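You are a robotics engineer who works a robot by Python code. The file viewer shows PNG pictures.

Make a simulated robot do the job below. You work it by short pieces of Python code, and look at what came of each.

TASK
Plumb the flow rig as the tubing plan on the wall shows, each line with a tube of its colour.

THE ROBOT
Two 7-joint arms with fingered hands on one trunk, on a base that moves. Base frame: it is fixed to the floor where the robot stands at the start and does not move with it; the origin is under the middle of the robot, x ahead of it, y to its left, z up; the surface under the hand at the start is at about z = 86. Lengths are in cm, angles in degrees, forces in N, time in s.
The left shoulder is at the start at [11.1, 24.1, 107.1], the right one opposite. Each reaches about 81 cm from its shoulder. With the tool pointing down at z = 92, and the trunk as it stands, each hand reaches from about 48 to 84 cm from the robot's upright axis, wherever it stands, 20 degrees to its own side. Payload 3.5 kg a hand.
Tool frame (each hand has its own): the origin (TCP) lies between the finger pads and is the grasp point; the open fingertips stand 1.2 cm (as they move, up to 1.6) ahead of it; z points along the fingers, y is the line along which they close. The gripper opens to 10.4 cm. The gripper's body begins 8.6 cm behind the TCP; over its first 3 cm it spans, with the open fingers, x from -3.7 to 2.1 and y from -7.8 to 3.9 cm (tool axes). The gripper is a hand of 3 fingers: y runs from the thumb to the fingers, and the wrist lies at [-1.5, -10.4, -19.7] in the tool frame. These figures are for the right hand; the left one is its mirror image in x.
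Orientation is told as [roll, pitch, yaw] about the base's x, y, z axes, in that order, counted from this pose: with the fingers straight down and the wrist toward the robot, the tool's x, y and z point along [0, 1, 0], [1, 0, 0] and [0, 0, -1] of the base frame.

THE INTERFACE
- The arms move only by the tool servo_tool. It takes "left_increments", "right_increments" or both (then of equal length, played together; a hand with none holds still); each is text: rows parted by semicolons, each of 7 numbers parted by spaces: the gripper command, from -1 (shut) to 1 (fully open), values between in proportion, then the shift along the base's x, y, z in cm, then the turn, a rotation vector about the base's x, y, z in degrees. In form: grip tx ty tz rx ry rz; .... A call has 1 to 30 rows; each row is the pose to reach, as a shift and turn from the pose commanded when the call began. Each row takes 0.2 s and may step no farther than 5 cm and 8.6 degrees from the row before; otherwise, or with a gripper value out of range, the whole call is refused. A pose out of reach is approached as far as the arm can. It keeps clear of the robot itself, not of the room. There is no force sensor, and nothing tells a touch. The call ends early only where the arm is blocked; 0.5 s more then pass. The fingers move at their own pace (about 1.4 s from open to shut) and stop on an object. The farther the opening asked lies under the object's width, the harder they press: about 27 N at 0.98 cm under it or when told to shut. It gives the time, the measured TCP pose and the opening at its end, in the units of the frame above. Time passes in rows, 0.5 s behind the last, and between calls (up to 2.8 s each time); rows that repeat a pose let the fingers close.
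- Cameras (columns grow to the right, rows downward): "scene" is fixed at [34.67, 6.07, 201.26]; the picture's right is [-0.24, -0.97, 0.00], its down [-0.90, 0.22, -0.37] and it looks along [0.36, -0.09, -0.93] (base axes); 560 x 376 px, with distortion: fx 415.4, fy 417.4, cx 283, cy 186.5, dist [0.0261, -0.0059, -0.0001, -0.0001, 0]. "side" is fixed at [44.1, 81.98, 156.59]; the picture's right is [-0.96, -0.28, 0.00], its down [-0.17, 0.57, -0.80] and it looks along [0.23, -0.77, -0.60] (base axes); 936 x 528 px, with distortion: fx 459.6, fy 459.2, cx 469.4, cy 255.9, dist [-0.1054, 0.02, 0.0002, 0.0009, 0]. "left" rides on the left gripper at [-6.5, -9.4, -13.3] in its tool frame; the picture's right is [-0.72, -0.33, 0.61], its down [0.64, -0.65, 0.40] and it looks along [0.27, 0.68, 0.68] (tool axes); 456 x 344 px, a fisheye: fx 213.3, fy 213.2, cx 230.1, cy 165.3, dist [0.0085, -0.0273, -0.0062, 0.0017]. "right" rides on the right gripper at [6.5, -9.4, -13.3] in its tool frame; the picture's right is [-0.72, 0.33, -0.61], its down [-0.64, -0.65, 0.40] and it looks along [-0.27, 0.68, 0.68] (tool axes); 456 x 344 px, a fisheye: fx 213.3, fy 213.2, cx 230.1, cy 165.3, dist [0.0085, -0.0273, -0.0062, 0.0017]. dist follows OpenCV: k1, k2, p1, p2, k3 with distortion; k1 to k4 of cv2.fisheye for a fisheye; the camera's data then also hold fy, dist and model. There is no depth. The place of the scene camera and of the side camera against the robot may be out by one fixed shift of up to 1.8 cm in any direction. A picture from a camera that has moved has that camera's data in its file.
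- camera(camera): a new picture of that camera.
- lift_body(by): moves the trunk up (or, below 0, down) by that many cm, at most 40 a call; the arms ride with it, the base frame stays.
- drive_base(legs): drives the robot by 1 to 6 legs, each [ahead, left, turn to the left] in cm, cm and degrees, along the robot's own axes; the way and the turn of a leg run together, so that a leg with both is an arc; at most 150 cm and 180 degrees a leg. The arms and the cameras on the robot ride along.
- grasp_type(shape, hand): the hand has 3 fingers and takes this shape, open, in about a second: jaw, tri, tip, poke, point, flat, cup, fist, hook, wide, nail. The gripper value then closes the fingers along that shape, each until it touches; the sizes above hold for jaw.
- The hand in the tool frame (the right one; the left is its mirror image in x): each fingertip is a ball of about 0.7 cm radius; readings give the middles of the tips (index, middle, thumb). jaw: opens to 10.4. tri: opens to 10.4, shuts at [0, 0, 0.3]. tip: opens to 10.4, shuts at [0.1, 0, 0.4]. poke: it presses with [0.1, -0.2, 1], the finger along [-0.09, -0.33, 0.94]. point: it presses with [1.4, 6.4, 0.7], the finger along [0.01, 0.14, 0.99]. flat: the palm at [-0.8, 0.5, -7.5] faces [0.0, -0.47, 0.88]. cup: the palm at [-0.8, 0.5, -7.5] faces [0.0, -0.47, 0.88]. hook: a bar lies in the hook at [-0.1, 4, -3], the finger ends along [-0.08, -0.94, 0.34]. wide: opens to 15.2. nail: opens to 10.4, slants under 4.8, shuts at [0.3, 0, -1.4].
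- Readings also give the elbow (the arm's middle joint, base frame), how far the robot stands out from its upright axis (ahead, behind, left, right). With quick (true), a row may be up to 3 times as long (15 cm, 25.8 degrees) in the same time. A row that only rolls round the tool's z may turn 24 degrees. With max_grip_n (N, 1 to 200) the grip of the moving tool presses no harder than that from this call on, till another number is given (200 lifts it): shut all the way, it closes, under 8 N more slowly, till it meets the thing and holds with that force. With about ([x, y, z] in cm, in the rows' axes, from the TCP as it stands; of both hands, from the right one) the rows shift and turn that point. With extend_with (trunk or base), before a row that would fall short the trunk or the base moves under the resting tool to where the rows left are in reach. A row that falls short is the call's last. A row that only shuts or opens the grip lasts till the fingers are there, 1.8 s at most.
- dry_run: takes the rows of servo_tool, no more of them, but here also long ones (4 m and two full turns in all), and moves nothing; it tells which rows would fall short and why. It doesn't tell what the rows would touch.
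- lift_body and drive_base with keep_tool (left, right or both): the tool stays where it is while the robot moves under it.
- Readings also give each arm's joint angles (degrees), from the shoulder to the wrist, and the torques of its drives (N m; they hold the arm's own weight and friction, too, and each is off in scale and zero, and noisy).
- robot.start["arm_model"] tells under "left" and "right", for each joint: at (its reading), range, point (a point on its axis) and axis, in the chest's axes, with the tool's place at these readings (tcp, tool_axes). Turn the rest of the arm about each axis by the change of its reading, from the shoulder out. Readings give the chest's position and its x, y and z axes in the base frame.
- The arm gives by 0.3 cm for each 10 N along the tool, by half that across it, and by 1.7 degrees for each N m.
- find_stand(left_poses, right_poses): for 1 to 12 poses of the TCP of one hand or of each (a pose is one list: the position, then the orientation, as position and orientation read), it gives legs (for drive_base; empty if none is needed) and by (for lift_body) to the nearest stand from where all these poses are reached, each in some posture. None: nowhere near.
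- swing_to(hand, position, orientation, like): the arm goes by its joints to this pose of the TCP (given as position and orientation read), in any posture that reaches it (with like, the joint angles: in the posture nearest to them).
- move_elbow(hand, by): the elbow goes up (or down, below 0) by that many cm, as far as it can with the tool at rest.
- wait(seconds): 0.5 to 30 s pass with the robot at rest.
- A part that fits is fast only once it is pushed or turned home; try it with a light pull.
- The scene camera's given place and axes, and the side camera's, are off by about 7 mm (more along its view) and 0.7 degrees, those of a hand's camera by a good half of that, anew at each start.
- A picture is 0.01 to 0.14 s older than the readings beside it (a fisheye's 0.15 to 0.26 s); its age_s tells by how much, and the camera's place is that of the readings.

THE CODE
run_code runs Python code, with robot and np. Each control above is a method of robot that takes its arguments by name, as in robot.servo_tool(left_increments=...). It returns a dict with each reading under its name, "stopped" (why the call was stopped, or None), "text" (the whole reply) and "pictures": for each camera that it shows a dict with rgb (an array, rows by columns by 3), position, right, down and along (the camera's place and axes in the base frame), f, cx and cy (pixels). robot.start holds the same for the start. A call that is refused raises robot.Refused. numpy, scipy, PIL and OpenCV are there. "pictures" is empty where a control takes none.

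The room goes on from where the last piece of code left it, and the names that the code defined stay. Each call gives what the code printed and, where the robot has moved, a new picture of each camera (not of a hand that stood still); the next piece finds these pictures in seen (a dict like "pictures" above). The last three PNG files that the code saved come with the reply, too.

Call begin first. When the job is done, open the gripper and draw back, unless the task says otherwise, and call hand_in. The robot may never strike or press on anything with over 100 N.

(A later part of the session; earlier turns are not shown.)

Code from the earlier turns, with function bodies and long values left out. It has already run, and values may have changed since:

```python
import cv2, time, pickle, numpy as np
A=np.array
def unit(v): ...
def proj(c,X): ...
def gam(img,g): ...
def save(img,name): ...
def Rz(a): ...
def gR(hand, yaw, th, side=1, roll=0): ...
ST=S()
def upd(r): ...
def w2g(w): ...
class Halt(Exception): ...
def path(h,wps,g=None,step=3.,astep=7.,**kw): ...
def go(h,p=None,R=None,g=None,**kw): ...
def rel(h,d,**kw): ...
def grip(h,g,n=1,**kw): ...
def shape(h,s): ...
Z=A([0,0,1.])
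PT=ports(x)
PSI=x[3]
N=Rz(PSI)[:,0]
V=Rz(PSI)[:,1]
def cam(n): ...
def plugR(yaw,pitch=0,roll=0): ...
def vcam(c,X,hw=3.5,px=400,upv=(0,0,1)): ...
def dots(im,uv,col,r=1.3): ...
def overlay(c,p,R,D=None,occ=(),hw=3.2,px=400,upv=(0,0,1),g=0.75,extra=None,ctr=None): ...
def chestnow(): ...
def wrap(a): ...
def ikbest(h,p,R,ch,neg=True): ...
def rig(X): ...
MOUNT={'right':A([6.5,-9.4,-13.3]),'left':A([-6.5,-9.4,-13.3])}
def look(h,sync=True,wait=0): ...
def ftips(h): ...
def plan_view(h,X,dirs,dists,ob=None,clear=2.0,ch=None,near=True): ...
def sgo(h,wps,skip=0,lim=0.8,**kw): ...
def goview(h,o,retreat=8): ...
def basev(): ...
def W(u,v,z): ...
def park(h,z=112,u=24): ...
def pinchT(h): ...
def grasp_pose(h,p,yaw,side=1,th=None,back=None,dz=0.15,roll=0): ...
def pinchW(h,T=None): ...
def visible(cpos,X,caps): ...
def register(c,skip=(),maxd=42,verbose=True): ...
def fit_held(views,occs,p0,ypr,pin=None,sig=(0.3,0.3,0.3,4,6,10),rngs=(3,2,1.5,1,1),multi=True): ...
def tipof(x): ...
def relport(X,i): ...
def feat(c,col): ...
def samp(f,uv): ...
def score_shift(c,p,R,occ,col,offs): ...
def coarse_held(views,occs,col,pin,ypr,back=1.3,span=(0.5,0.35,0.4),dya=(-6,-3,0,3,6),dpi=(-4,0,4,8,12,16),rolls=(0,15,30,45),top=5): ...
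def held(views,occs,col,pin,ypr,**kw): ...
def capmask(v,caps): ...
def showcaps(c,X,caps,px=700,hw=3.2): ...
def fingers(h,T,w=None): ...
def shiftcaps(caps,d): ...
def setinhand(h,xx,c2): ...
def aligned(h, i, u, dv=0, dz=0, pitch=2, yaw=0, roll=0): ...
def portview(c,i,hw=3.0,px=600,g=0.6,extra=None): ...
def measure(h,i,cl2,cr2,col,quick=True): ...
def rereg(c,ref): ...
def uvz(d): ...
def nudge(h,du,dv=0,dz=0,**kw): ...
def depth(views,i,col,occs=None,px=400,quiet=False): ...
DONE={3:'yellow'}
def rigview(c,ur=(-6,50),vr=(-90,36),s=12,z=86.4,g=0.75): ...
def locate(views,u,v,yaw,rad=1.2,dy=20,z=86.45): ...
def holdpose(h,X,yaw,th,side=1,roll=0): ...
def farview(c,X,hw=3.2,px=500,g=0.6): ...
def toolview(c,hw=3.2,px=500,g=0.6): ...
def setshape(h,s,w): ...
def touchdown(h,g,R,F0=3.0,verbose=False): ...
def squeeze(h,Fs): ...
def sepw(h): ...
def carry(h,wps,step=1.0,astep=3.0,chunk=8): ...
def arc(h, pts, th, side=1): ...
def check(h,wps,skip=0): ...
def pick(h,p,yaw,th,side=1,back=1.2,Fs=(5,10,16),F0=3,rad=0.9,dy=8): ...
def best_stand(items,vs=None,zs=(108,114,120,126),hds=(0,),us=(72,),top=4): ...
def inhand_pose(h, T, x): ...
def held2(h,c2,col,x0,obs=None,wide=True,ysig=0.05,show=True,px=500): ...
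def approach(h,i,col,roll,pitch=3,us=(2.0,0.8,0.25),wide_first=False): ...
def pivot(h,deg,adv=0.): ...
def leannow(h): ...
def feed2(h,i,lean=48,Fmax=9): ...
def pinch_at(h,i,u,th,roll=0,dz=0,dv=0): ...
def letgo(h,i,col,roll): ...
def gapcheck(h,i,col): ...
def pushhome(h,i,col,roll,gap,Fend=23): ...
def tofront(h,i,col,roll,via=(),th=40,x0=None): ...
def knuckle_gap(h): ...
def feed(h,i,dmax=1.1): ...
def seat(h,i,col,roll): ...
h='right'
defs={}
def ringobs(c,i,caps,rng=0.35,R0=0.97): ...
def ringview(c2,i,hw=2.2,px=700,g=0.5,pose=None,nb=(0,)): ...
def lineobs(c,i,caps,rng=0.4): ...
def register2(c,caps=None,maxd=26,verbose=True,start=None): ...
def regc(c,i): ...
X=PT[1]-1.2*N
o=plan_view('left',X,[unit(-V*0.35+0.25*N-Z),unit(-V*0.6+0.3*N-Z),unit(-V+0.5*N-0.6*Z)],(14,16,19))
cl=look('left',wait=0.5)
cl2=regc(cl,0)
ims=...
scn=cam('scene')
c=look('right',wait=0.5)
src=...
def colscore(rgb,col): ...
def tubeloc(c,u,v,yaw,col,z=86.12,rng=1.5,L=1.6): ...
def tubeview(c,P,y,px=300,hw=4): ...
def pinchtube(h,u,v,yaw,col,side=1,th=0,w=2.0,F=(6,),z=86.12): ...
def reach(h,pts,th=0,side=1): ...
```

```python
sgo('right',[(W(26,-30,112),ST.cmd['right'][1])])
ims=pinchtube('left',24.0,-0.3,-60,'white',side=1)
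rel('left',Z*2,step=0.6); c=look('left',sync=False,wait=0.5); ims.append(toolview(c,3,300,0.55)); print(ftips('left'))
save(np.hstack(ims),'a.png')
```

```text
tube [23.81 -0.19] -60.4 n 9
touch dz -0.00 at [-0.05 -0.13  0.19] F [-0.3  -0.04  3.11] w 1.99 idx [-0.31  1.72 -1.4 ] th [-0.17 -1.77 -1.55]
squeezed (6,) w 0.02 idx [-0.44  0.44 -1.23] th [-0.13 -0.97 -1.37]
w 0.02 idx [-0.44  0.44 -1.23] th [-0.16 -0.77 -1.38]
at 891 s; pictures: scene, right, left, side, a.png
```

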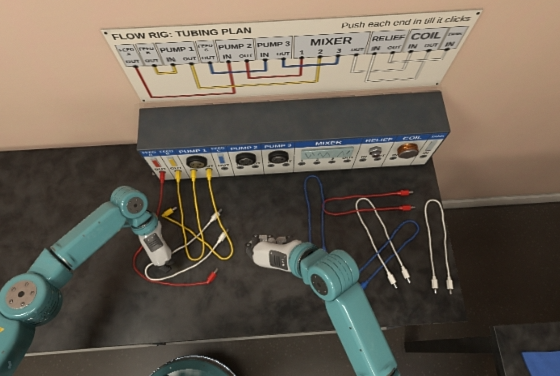

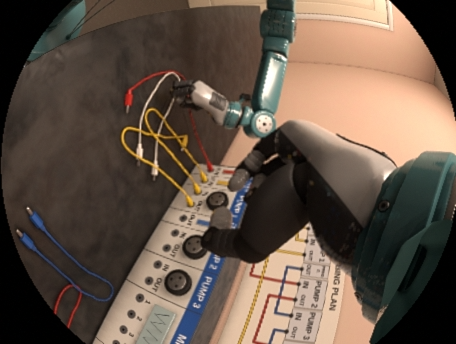

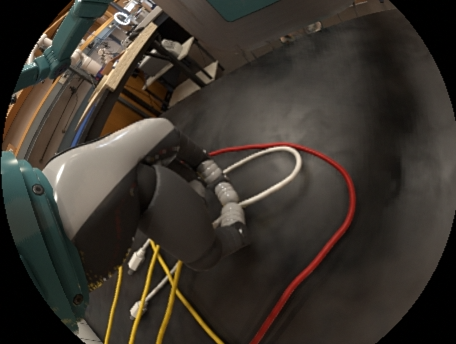

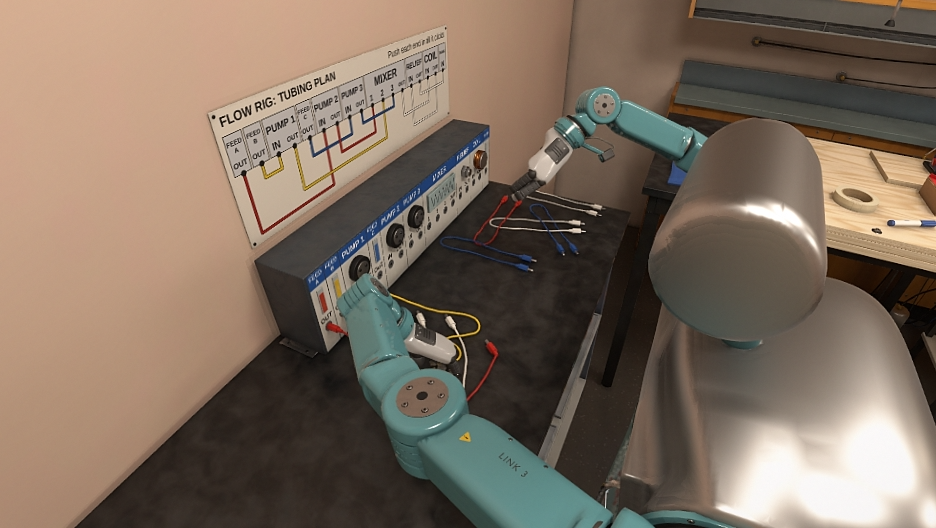

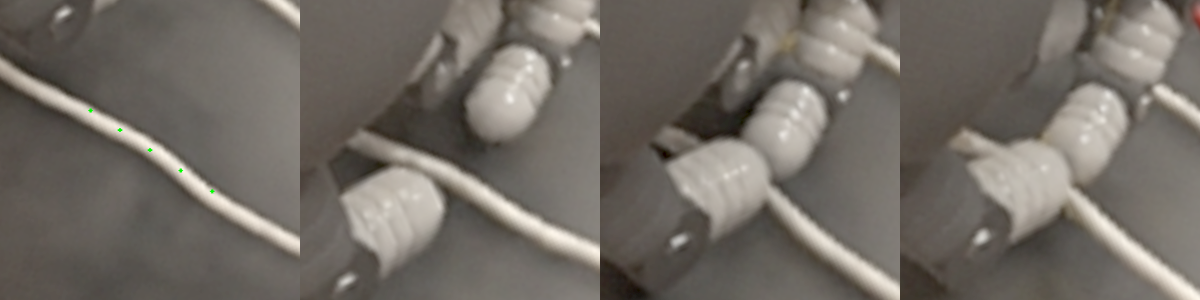

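```python
hh='left'
wp=arc(hh,[(26,3,92,-60),(29,12,93,-68),(30,20,93,-75)],0,1)
print(check(hh,wp)); path(hh,wp,step=1.0,astep=3)
c=look(hh,sync=False,wait=0.5); scn=cam('scene'); save(rigview(scn,(-6,50),(-50,50)),'a.png')
```

```text
margins [25, 30, 29] clear [26.7, 1.3] every row is in reach

True
at 899 s; pictures: scene, left, side, a.png
```

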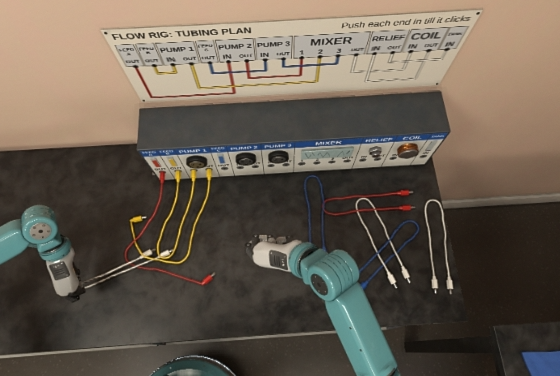

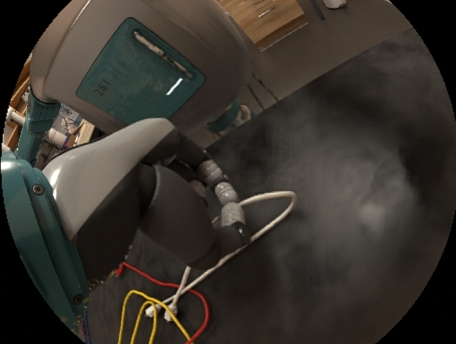

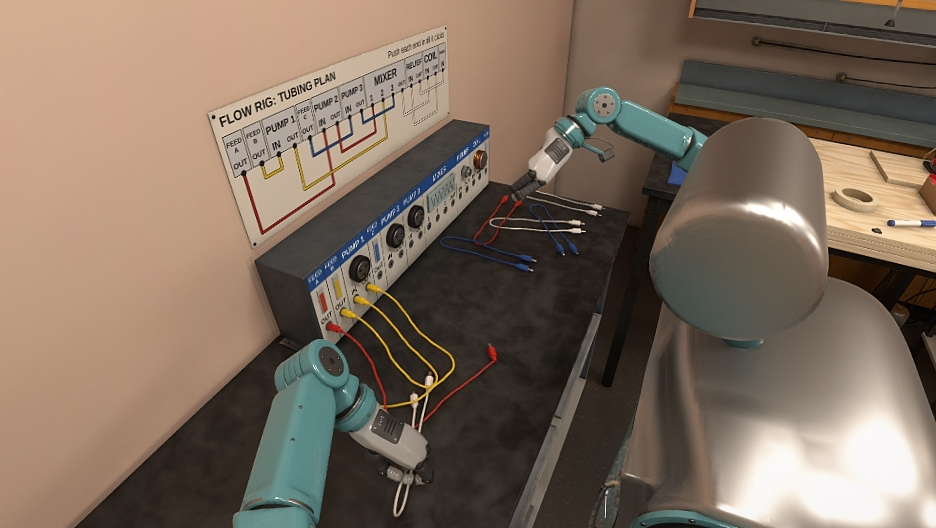

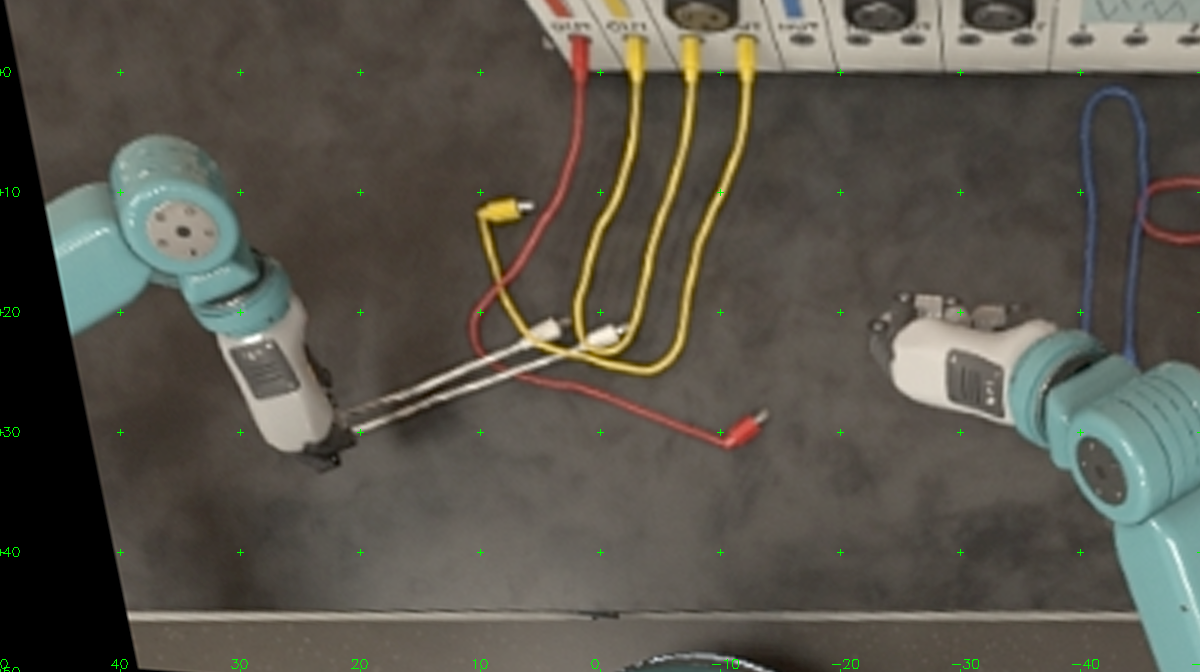

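```python
wp=arc(hh,[(32,27,89,-75),(33,33,88.5,-75)],0,1)
print(check(hh,wp)); path(hh,wp,step=0.8,astep=3)
c=look(hh,sync=False,wait=0.5); scn=cam('scene'); save(rigview(scn,(-6,50),(-50,50)),'a.png')
```

```text
margins [30, 27] clear [42.7, 0.1] every row is in reach

True
at 905 s; pictures: scene, left, side, a.png
```

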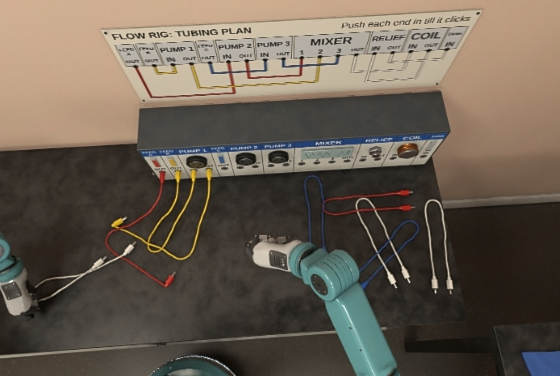

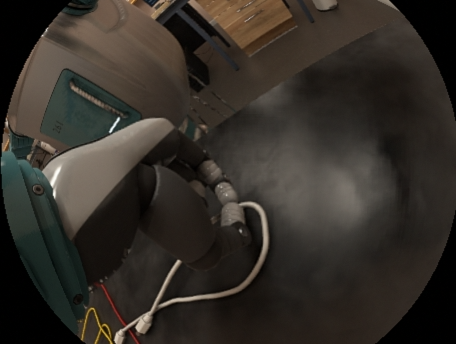

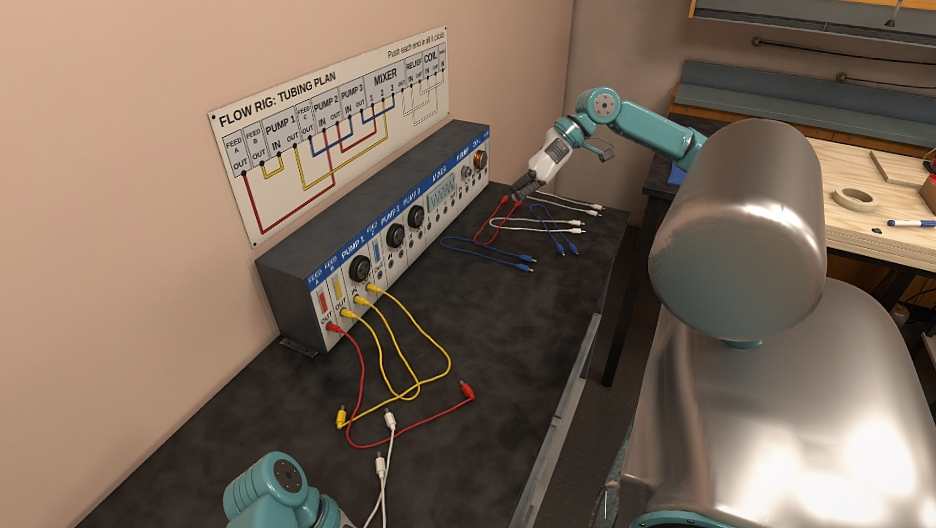

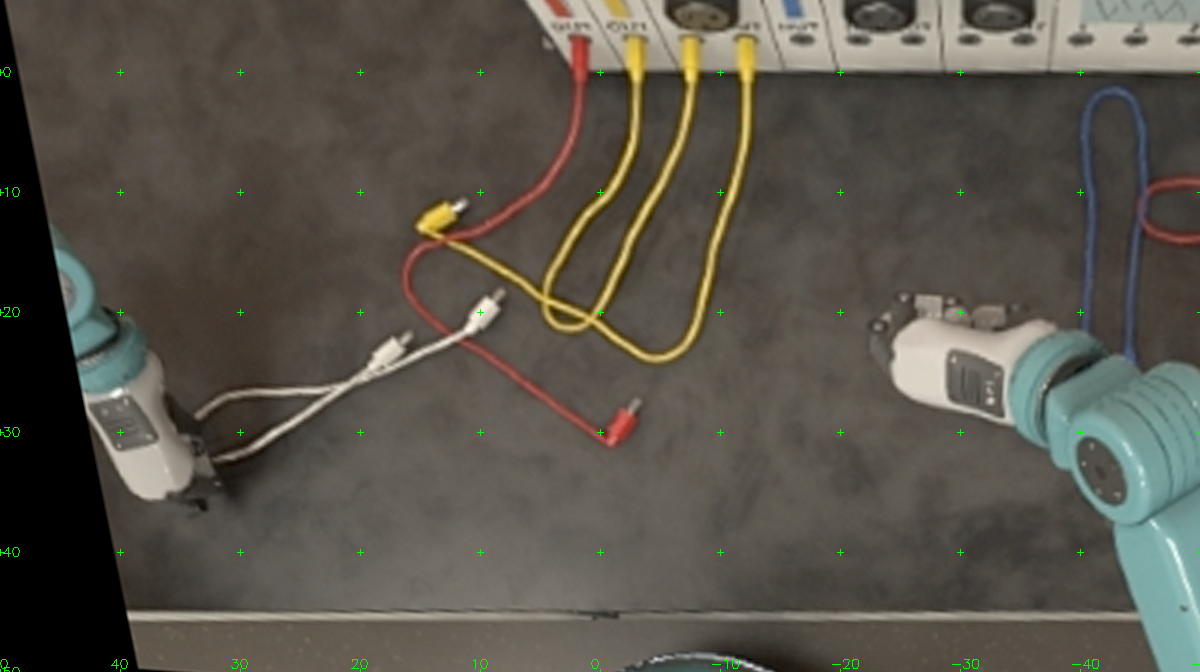

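```python
wp=arc(hh,[(31,31,100,-70),(30,33,108,-60),(29,42,106,-55),(29,48,96,-55),(29,51,87.3,-55)],0,1)
print(check(hh,wp)); path(hh,wp,step=1.2,astep=3)
c=look(hh,sync=False,wait=0.5); sd=cam('side'); save(rigview(sd,(-6,50),(-30,60)),'a.png')
```

```text
margins [22, 15, 14, 18, 20] clear [52.0, -1.2] every row is in reach

True
at 917 s; pictures: scene, left, side, a.png
```

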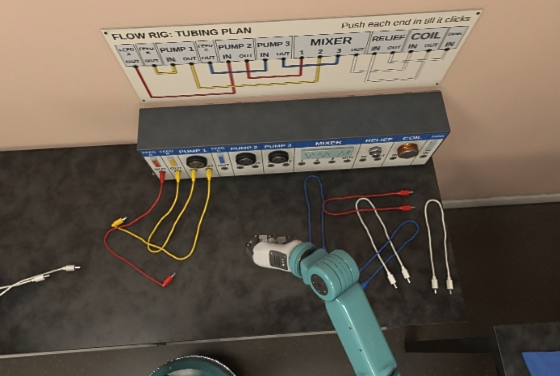

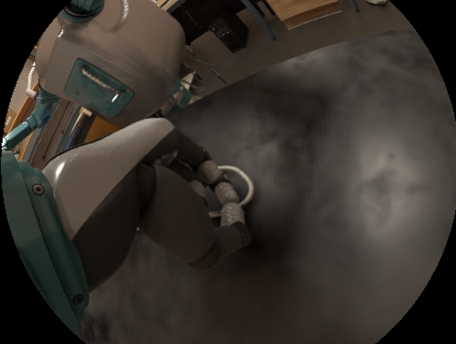

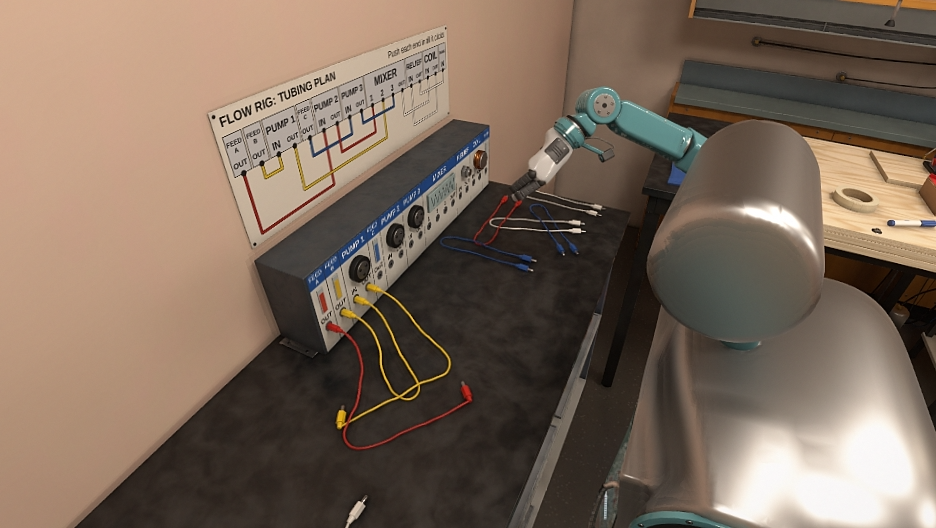

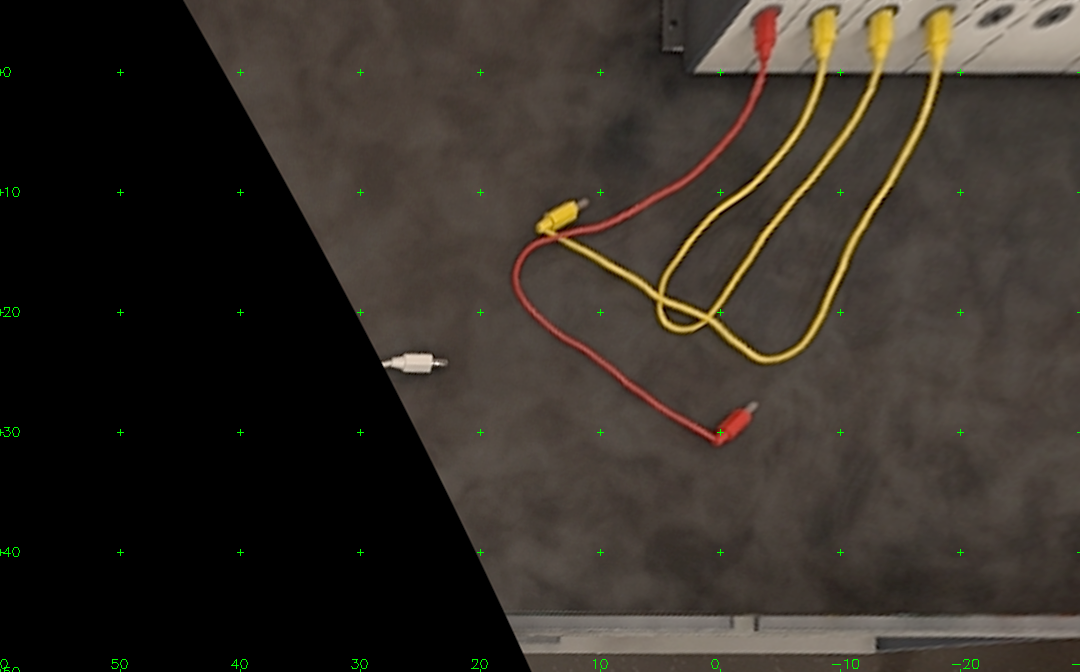

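```python
grip(hh,w2g(2.4),2,max_grip_n=200); rel(hh,Z*8,step=1.5); c=look(hh,wait=0.5); save(rigview(c,(10,46),(18,66),16),'a.png')
park('left')
scn=cam('scene')
B1a=locate([scn],26.7,-39.9,176); B1b=locate([scn],26.2,-43.9,179)
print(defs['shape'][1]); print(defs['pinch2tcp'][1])
for yw in (0,-90,90,180):
    print(yw,reach('right',[(24.5,-42,86.8,yw),(24.5,-33,86.8,yw)]))
```

```text
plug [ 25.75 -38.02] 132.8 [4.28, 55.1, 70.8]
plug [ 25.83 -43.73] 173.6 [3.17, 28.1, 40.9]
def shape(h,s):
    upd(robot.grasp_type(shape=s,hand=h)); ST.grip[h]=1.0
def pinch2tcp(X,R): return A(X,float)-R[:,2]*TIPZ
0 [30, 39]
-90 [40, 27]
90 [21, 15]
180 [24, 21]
at 924 s; pictures: scene, left, side, a.png
```

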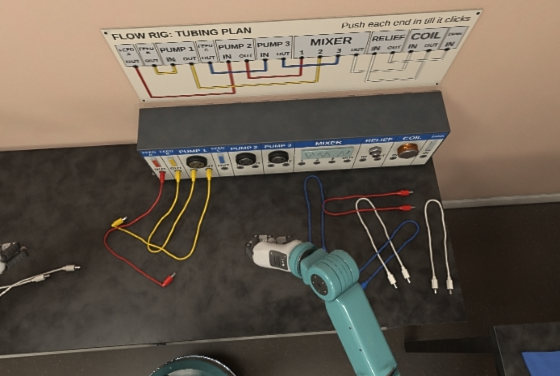

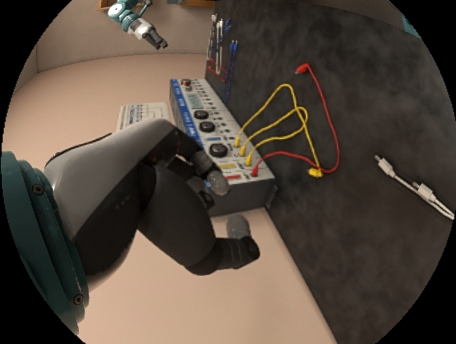

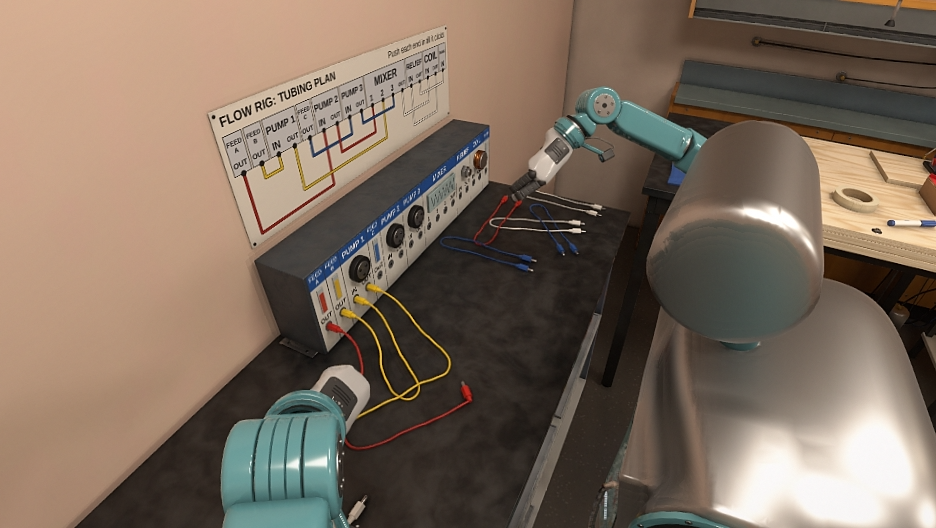

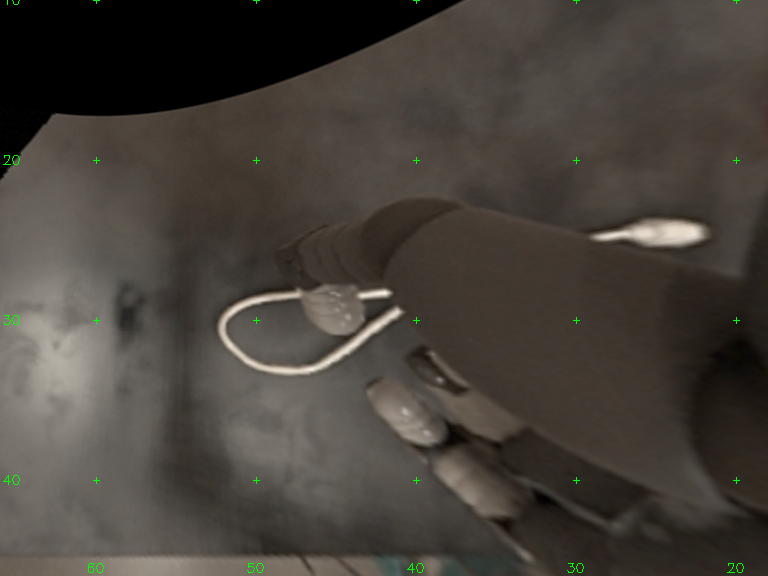

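```python
src='''
def tipabove(h,u,v,yaw,z=93):
    # shut tip shape, tool y along the plugs (yaw = rel. direction of tool y)
    if ST.r[h+'_shape']!='tip':
        p,R=ST.cmd[h]
        if p[2]<95: rel(h,Z*(95-p[2]))
        shape(h,'tip')
    grip(h,w2g(0.1),1,max_grip_n=200)
    R=gR(h,PSI+yaw-(90 if h=='right' else -90),0); g=W(u,v,z); cdir=R@MOUNT[h]; cdir[2]=0; cdir=unit(cdir)
    sgo(h,[(g+Z*6,R),(g-cdir*2,R)]); return look(h,wait=0.5)
def tippush(h,pts,z=87.15):
    R=ST.cmd[h][1]; off=R@A([0.1 if h=='right' else -0.1,0,0])
    go(h,W(*pts[0],z+2.2)-off,R,step=1.5); go(h,W(*pts[0],z)-off,R,step=0.8); c0=look(h,sync=False,wait=0.5)
    path(h,[(W(*q,z)-off,R) for q in pts[1:]],step=0.8,guard=False); c1=look(h,sync=False,wait=0.5)
    d=unit(W(*pts[-1],z)-W(*pts[-2],z)); rel(h,-d*0.6+Z*0.3); rel(h,Z*7,step=1.5)
    return [toolview(c0,4,300,0.55),toolview(c1,4,300,0.55)]
'''
open('lib37.py','w').write(src); exec(src)
h='right'
c=tipabove(h,24.6,-42,0)
a=locate([c],26.7,-39.9,176); b=locate([c],26.2,-43.9,179)
save(np.hstack([overlay(c,a[0],plugR(a[1]),px=350),overlay(c,b[0],plugR(b[1]),px=350)]),'a.png')
```

```text
plug [ 26.81 -39.96] 178.1 [5.25, 51.5, 65.3]
plug [ 26.23 -43.87] 179.2 [6.07, 53.1, 69.1]
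at 937 s; pictures: scene, right, side, a.png
```

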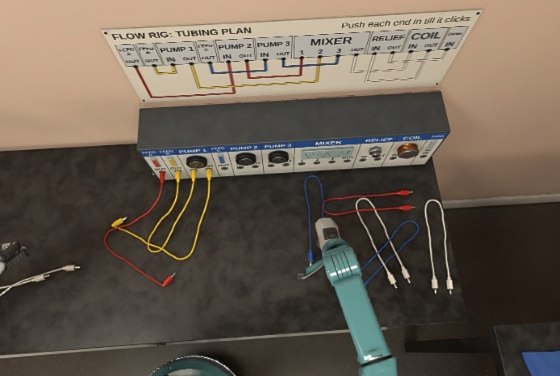

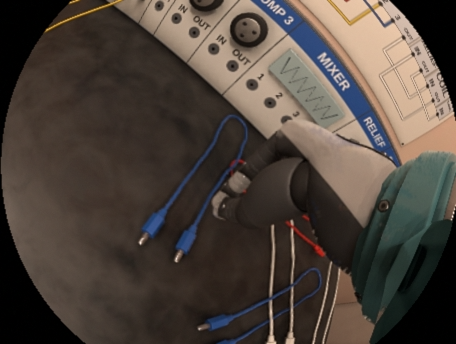

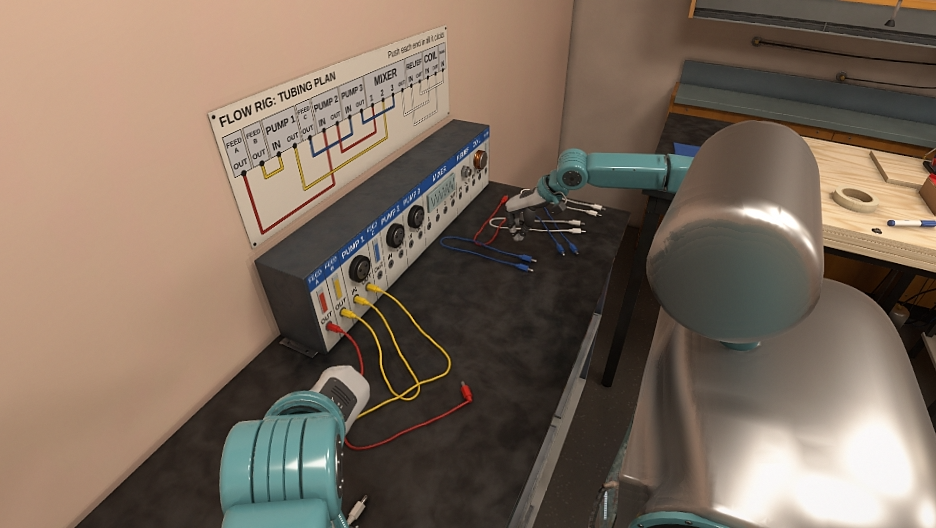

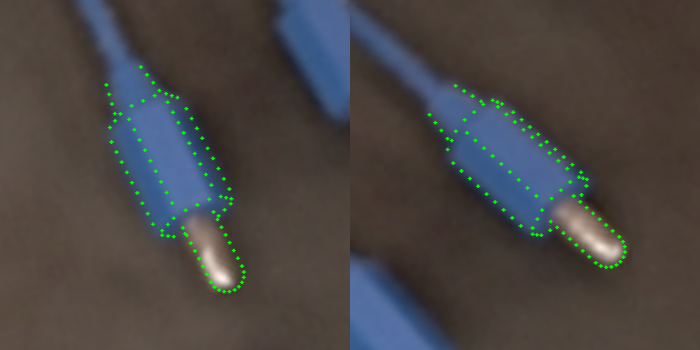

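```python
ims=tippush(h,[(25.6,-41.92),(25.6,-41),(25.1,-36),(23.8,-31.5)])
rel(h,-3*V); c=look(h,wait=0.5); save(np.hstack(ims),'a.png'); save(rigview(c,(-2,44),(-56,-10),16),'b.png')
```

```text
at 947 s; pictures: scene, right, side, a.png, b.png
```

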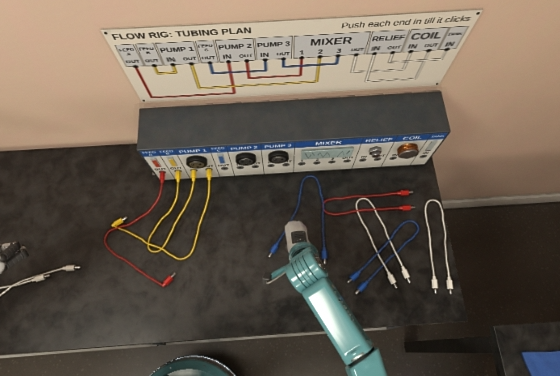

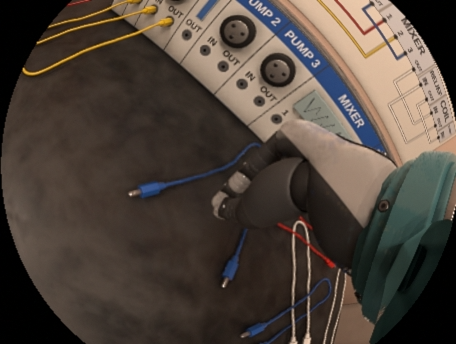

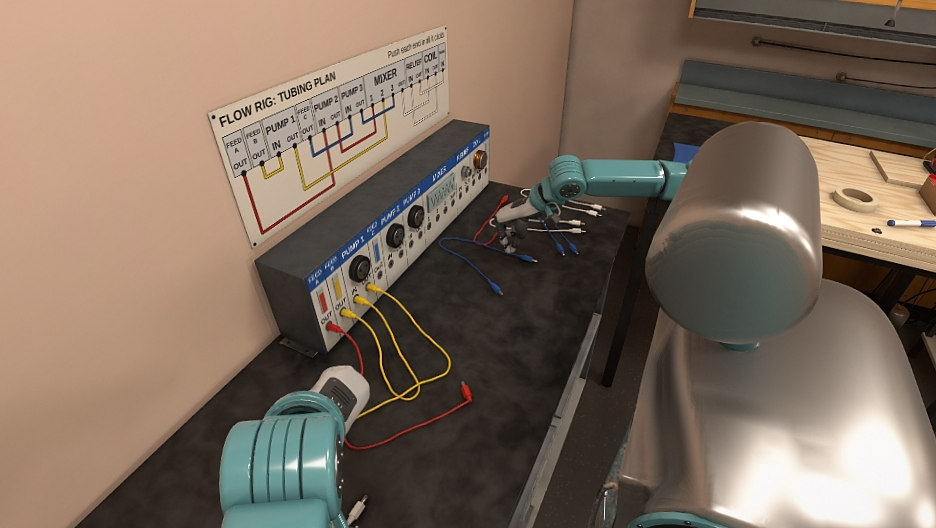

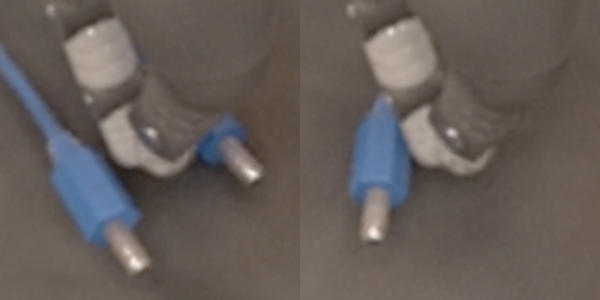

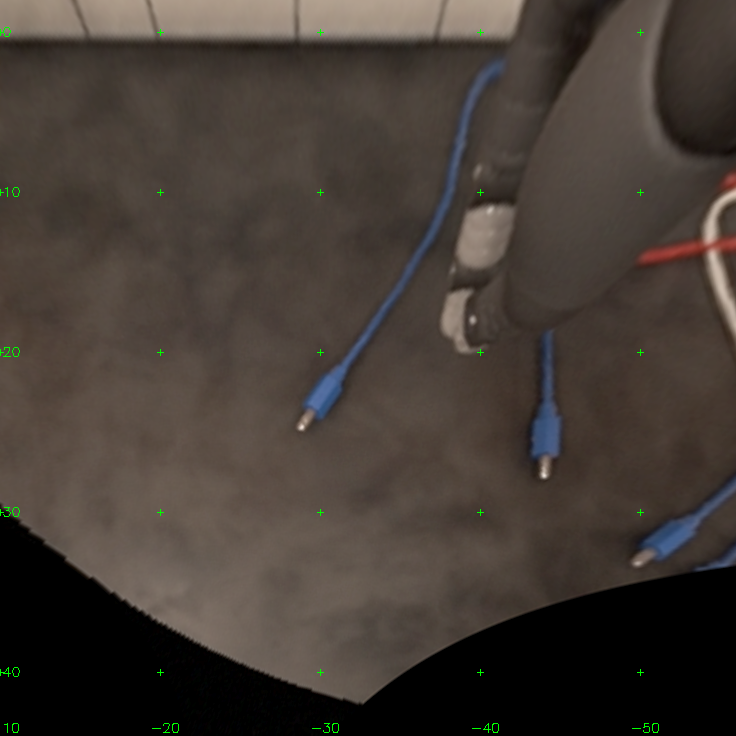

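```python
p,y=locate([c],23.7,-29.6,143)
src='''
def rotto(h,R,z=100,u=None):
    # turn the empty hand in free air
    p,R0=ST.cmd[h]; q=rig(p); p1=W(max(q[0],u or 20),q[1],max(z,p[2])); sgo(h,[(p1,R0),(p1,R)])
def stage(h,pts,th,side,rel_z=86.95,w=2.6):
    wp=arc(h,pts,th,side)
    if not check(h,wp): raise Halt()
    if not carry(h,wp,step=1.0,astep=4): raise Halt()
    q=list(pts[-1]); q[2]=rel_z; carry(h,arc(h,[q],th,side),step=0.4); upd(robot.wait(seconds=0.5)); c0=look(h,sync=False)
    grip(h,w2g(w),2,max_grip_n=200); rel(h,Z*2,step=0.8); rel(h,Z*6,step=2); c=look(h,wait=0.5)
    return c,[toolview(c0,3,300,0.55)]
'''
open('lib38.py','w').write(src); exec(src)
pts=[(23,-30,88.5,143),(31,-25,88.5,140),(35,-21,88.5,100),(33,-18,88.5,50),(27,-17.5,88.5,5),(20,-19.5,88.5,-12),(14,-21.5,88,-12)]
print(reach(h,pts,0,-1))
rel(h,Z*5); setshape(h,'nail',2.4)
g,R=grasp_pose(h,p,y,-1,0,1.1); rotto(h,R)
pp,yy,ims=pick(h,p,y,0,-1,back=1.1,Fs=(5,10,14)); rel(h,Z*1.5,step=0.6)
save(np.hstack(ims),'a.png')
c,im2=stage(h,pts,0,-1)
save(np.hstack(ims+im2),'a.png'); save(rigview(c,(-2,44),(-56,-4),16),'b.png')
```

```text
plug [ 23.69 -29.51] 145.1 [5.35, 42.8, 71.9]
[46, 20, -5, 0, 8, 13, 20]
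survey [ 59.8    4.6   86.34 133.86  -0.34] moved [ 0.12  0.01 -0.31] inl 129 190
touch dz -0.20 at [ 0.1  -0.1   0.25] F [-0.13  0.26  4.24] w 2.41 idx [ 0.23  1.89 -1.41] th [ 0.23 -1.99 -1.47]
squeezed (5, 10, 14) w 0.86 idx [ 0.36  1.04 -1.55] th [ 0.2  -1.3  -1.49]
margins [48, 23, -2, 2, 8, 12, 21] clear [24.3, -0.4] right hand would fall short: row 4, 5, 6, 7 (row 4: joint 4 at its end (1 is at the shoulder); short by 0.9 cm and 5.0 degrees; another posture of the arm reaches the last pose; with extend_with the robot looks for a place from which the rows are in reach)
right fingertips at the last pose, as now bent (base frame): [[70.4, 9.8, 88.1], [69.7, 11.5, 92.5], [71.1, 12.0, 88.2]]
Traceback (most recent call last):
  File "code115", line 21, in <module>
    c,im2=stage(h,pts,0,-1)
          ~~~~~^^^^^^^^^^^^
Halt
at 968 s; pictures: scene, right, side, a.png
```

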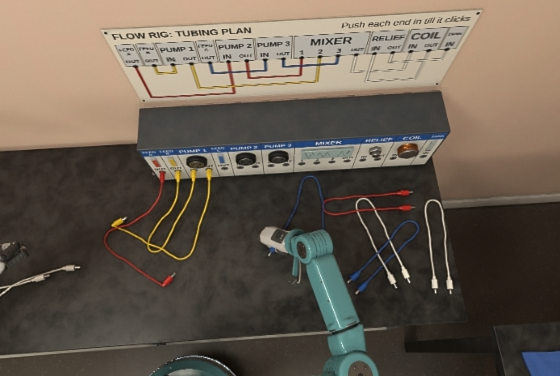

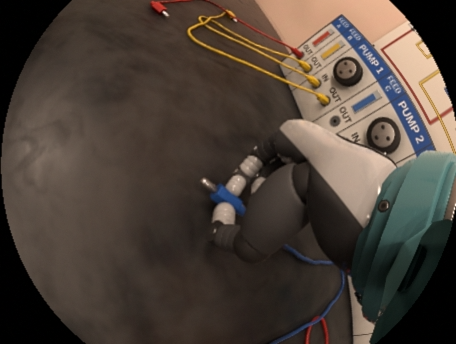

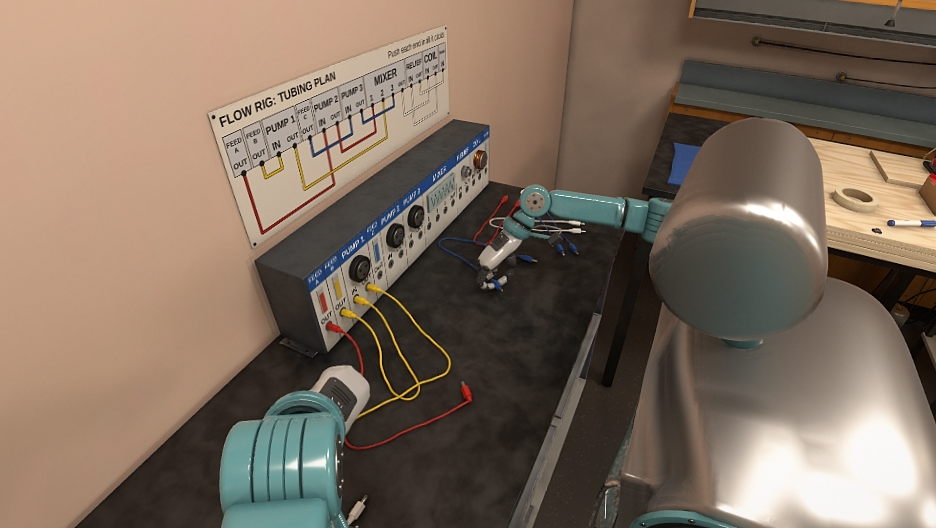

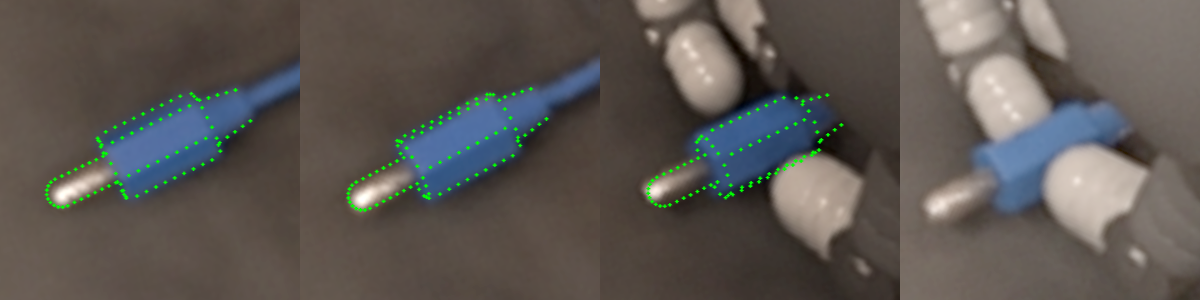

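```python
pts=[(23,-30,88.5,143),(32,-25,88.5,145),(30,-22,88.5,110),(27,-20.5,88.5,65),(23,-20,88.5,20),(18,-20.5,88.5,-10),(14,-21.5,88,-14)]
print(reach(h,pts,0,-1))
c,im2=stage(h,pts,0,-1)
save(np.hstack(im2),'a.png'); save(rigview(c,(-2,44),(-56,-4),16),'b.png')
```

```text
[48, 23, 10, 11, 22, 17, 21]
margins [48, 23, 10, 11, 22, 17, 21] clear [26.7, -0.4] every row is in reach

  elbow right -> 106.42
at 991 s; pictures: scene, right, side, a.png, b.png
```

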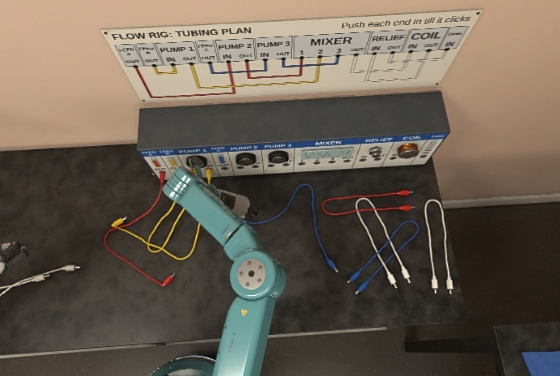

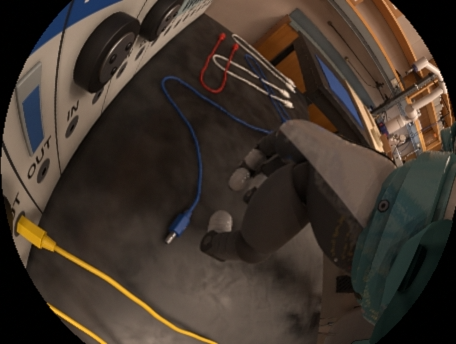

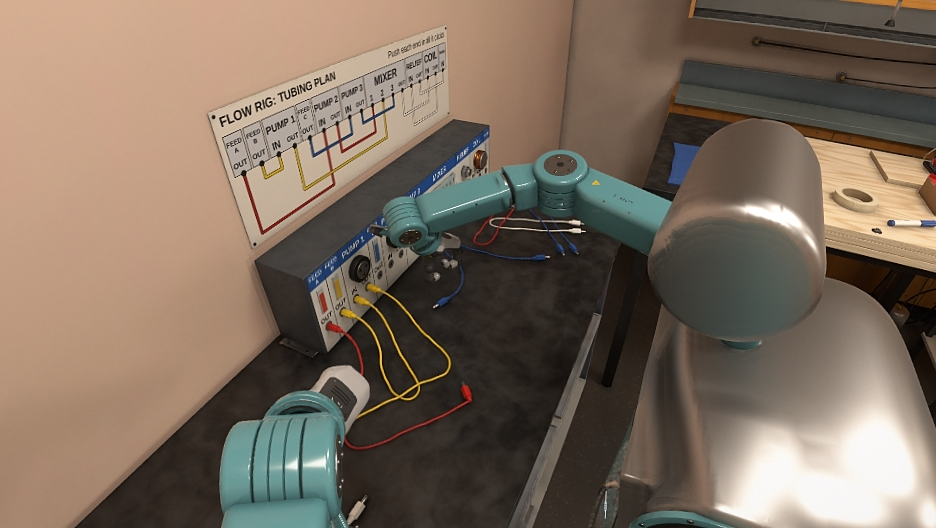

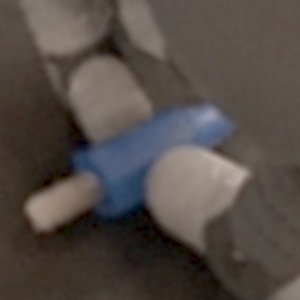

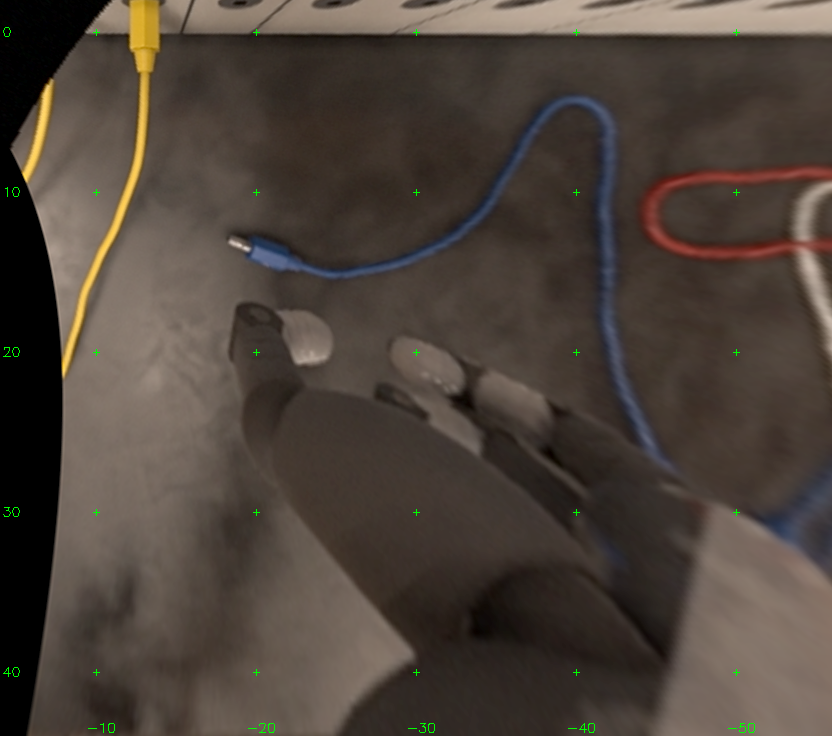

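```python
p,R=ST.cmd[h]; go(h,W(22,-27,101),R)
g,R=grasp_pose(h,W(11.5,-33.8,86.5),PSI-48,1,10,0); rotto(h,R,z=101)
pts=[(12,-33.5,89,-50),(20,-30,90,-80),(27,-26,90,-110),(32,-25,89,-125)]
print(reach(h,pts,10,1))
ims=pinchtube(h,11.5,-33.8,-48,'blue',side=1,th=10,F=(8,))
save(np.hstack(ims),'a.png')
```

```text
[59, 31, 12, 5]
tube [ 11.53 -33.83] -46.2 n 9
touch dz -0.30 at [-0.07 -0.04  0.09] F [0.11 0.36 5.33] w 2.01 idx [ 0.33  1.73 -1.44] th [ 0.3  -1.82 -1.43]
squeezed (8,) w 0.00 idx [ 0.44  0.51 -1.36] th [ 0.32 -0.8  -1.42]
at 1009 s; pictures: scene, right, side, a.png
```

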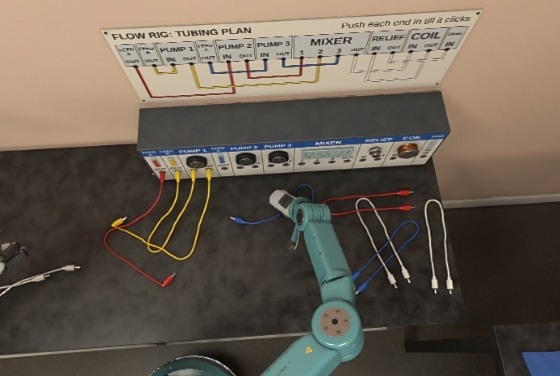

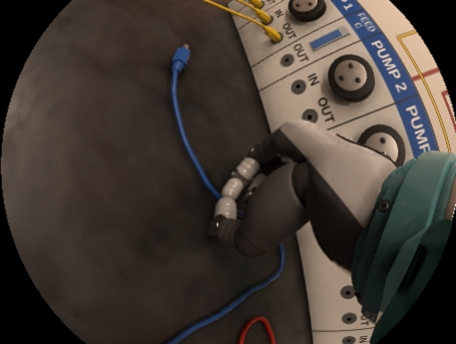

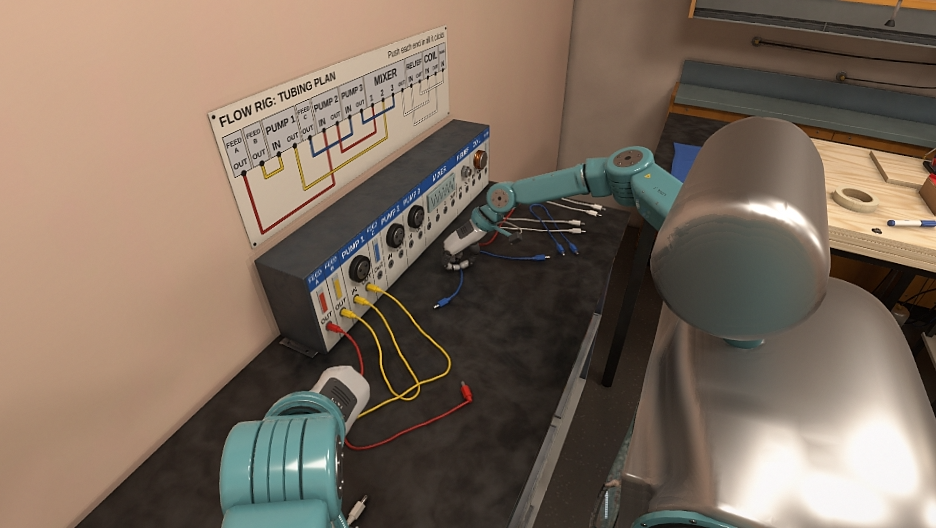

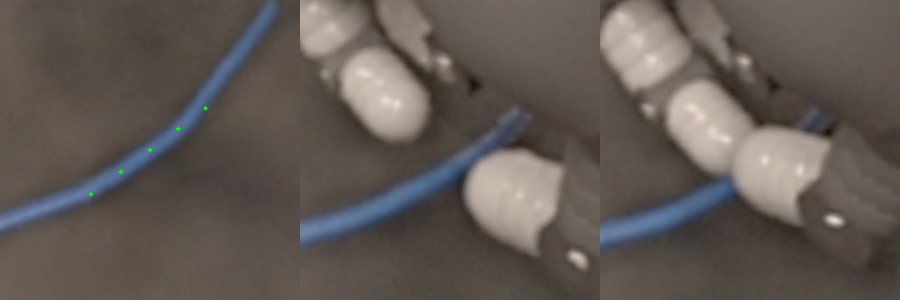

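```python
pts=[(12,-33.5,88.5,-50),(20,-30,89,-75),(27,-27,89,-100),(31,-26,88.5,-110)]
wp=arc(h,pts,10,1); print(reach(h,pts,10,1))
if check(h,wp):
    path(h,wp,step=1.0,astep=4); go(h,*holdpose(h,W(31,-26,87),PSI-110,10,1),step=0.6)
    grip(h,w2g(2.4),2,max_grip_n=200); rel(h,Z*2,step=0.8); rel(h,Z*10,step=2); c=look(h,wait=0.5)
    save(rigview(c,(-2,44),(-56,-4),16),'b.png')
```

```text
[58, 33, 13, 5]
margins [58, 33, 13, 5] clear [37.9, -1.0] every row is in reach
at 1022 s; pictures: scene, right, side, b.png
```

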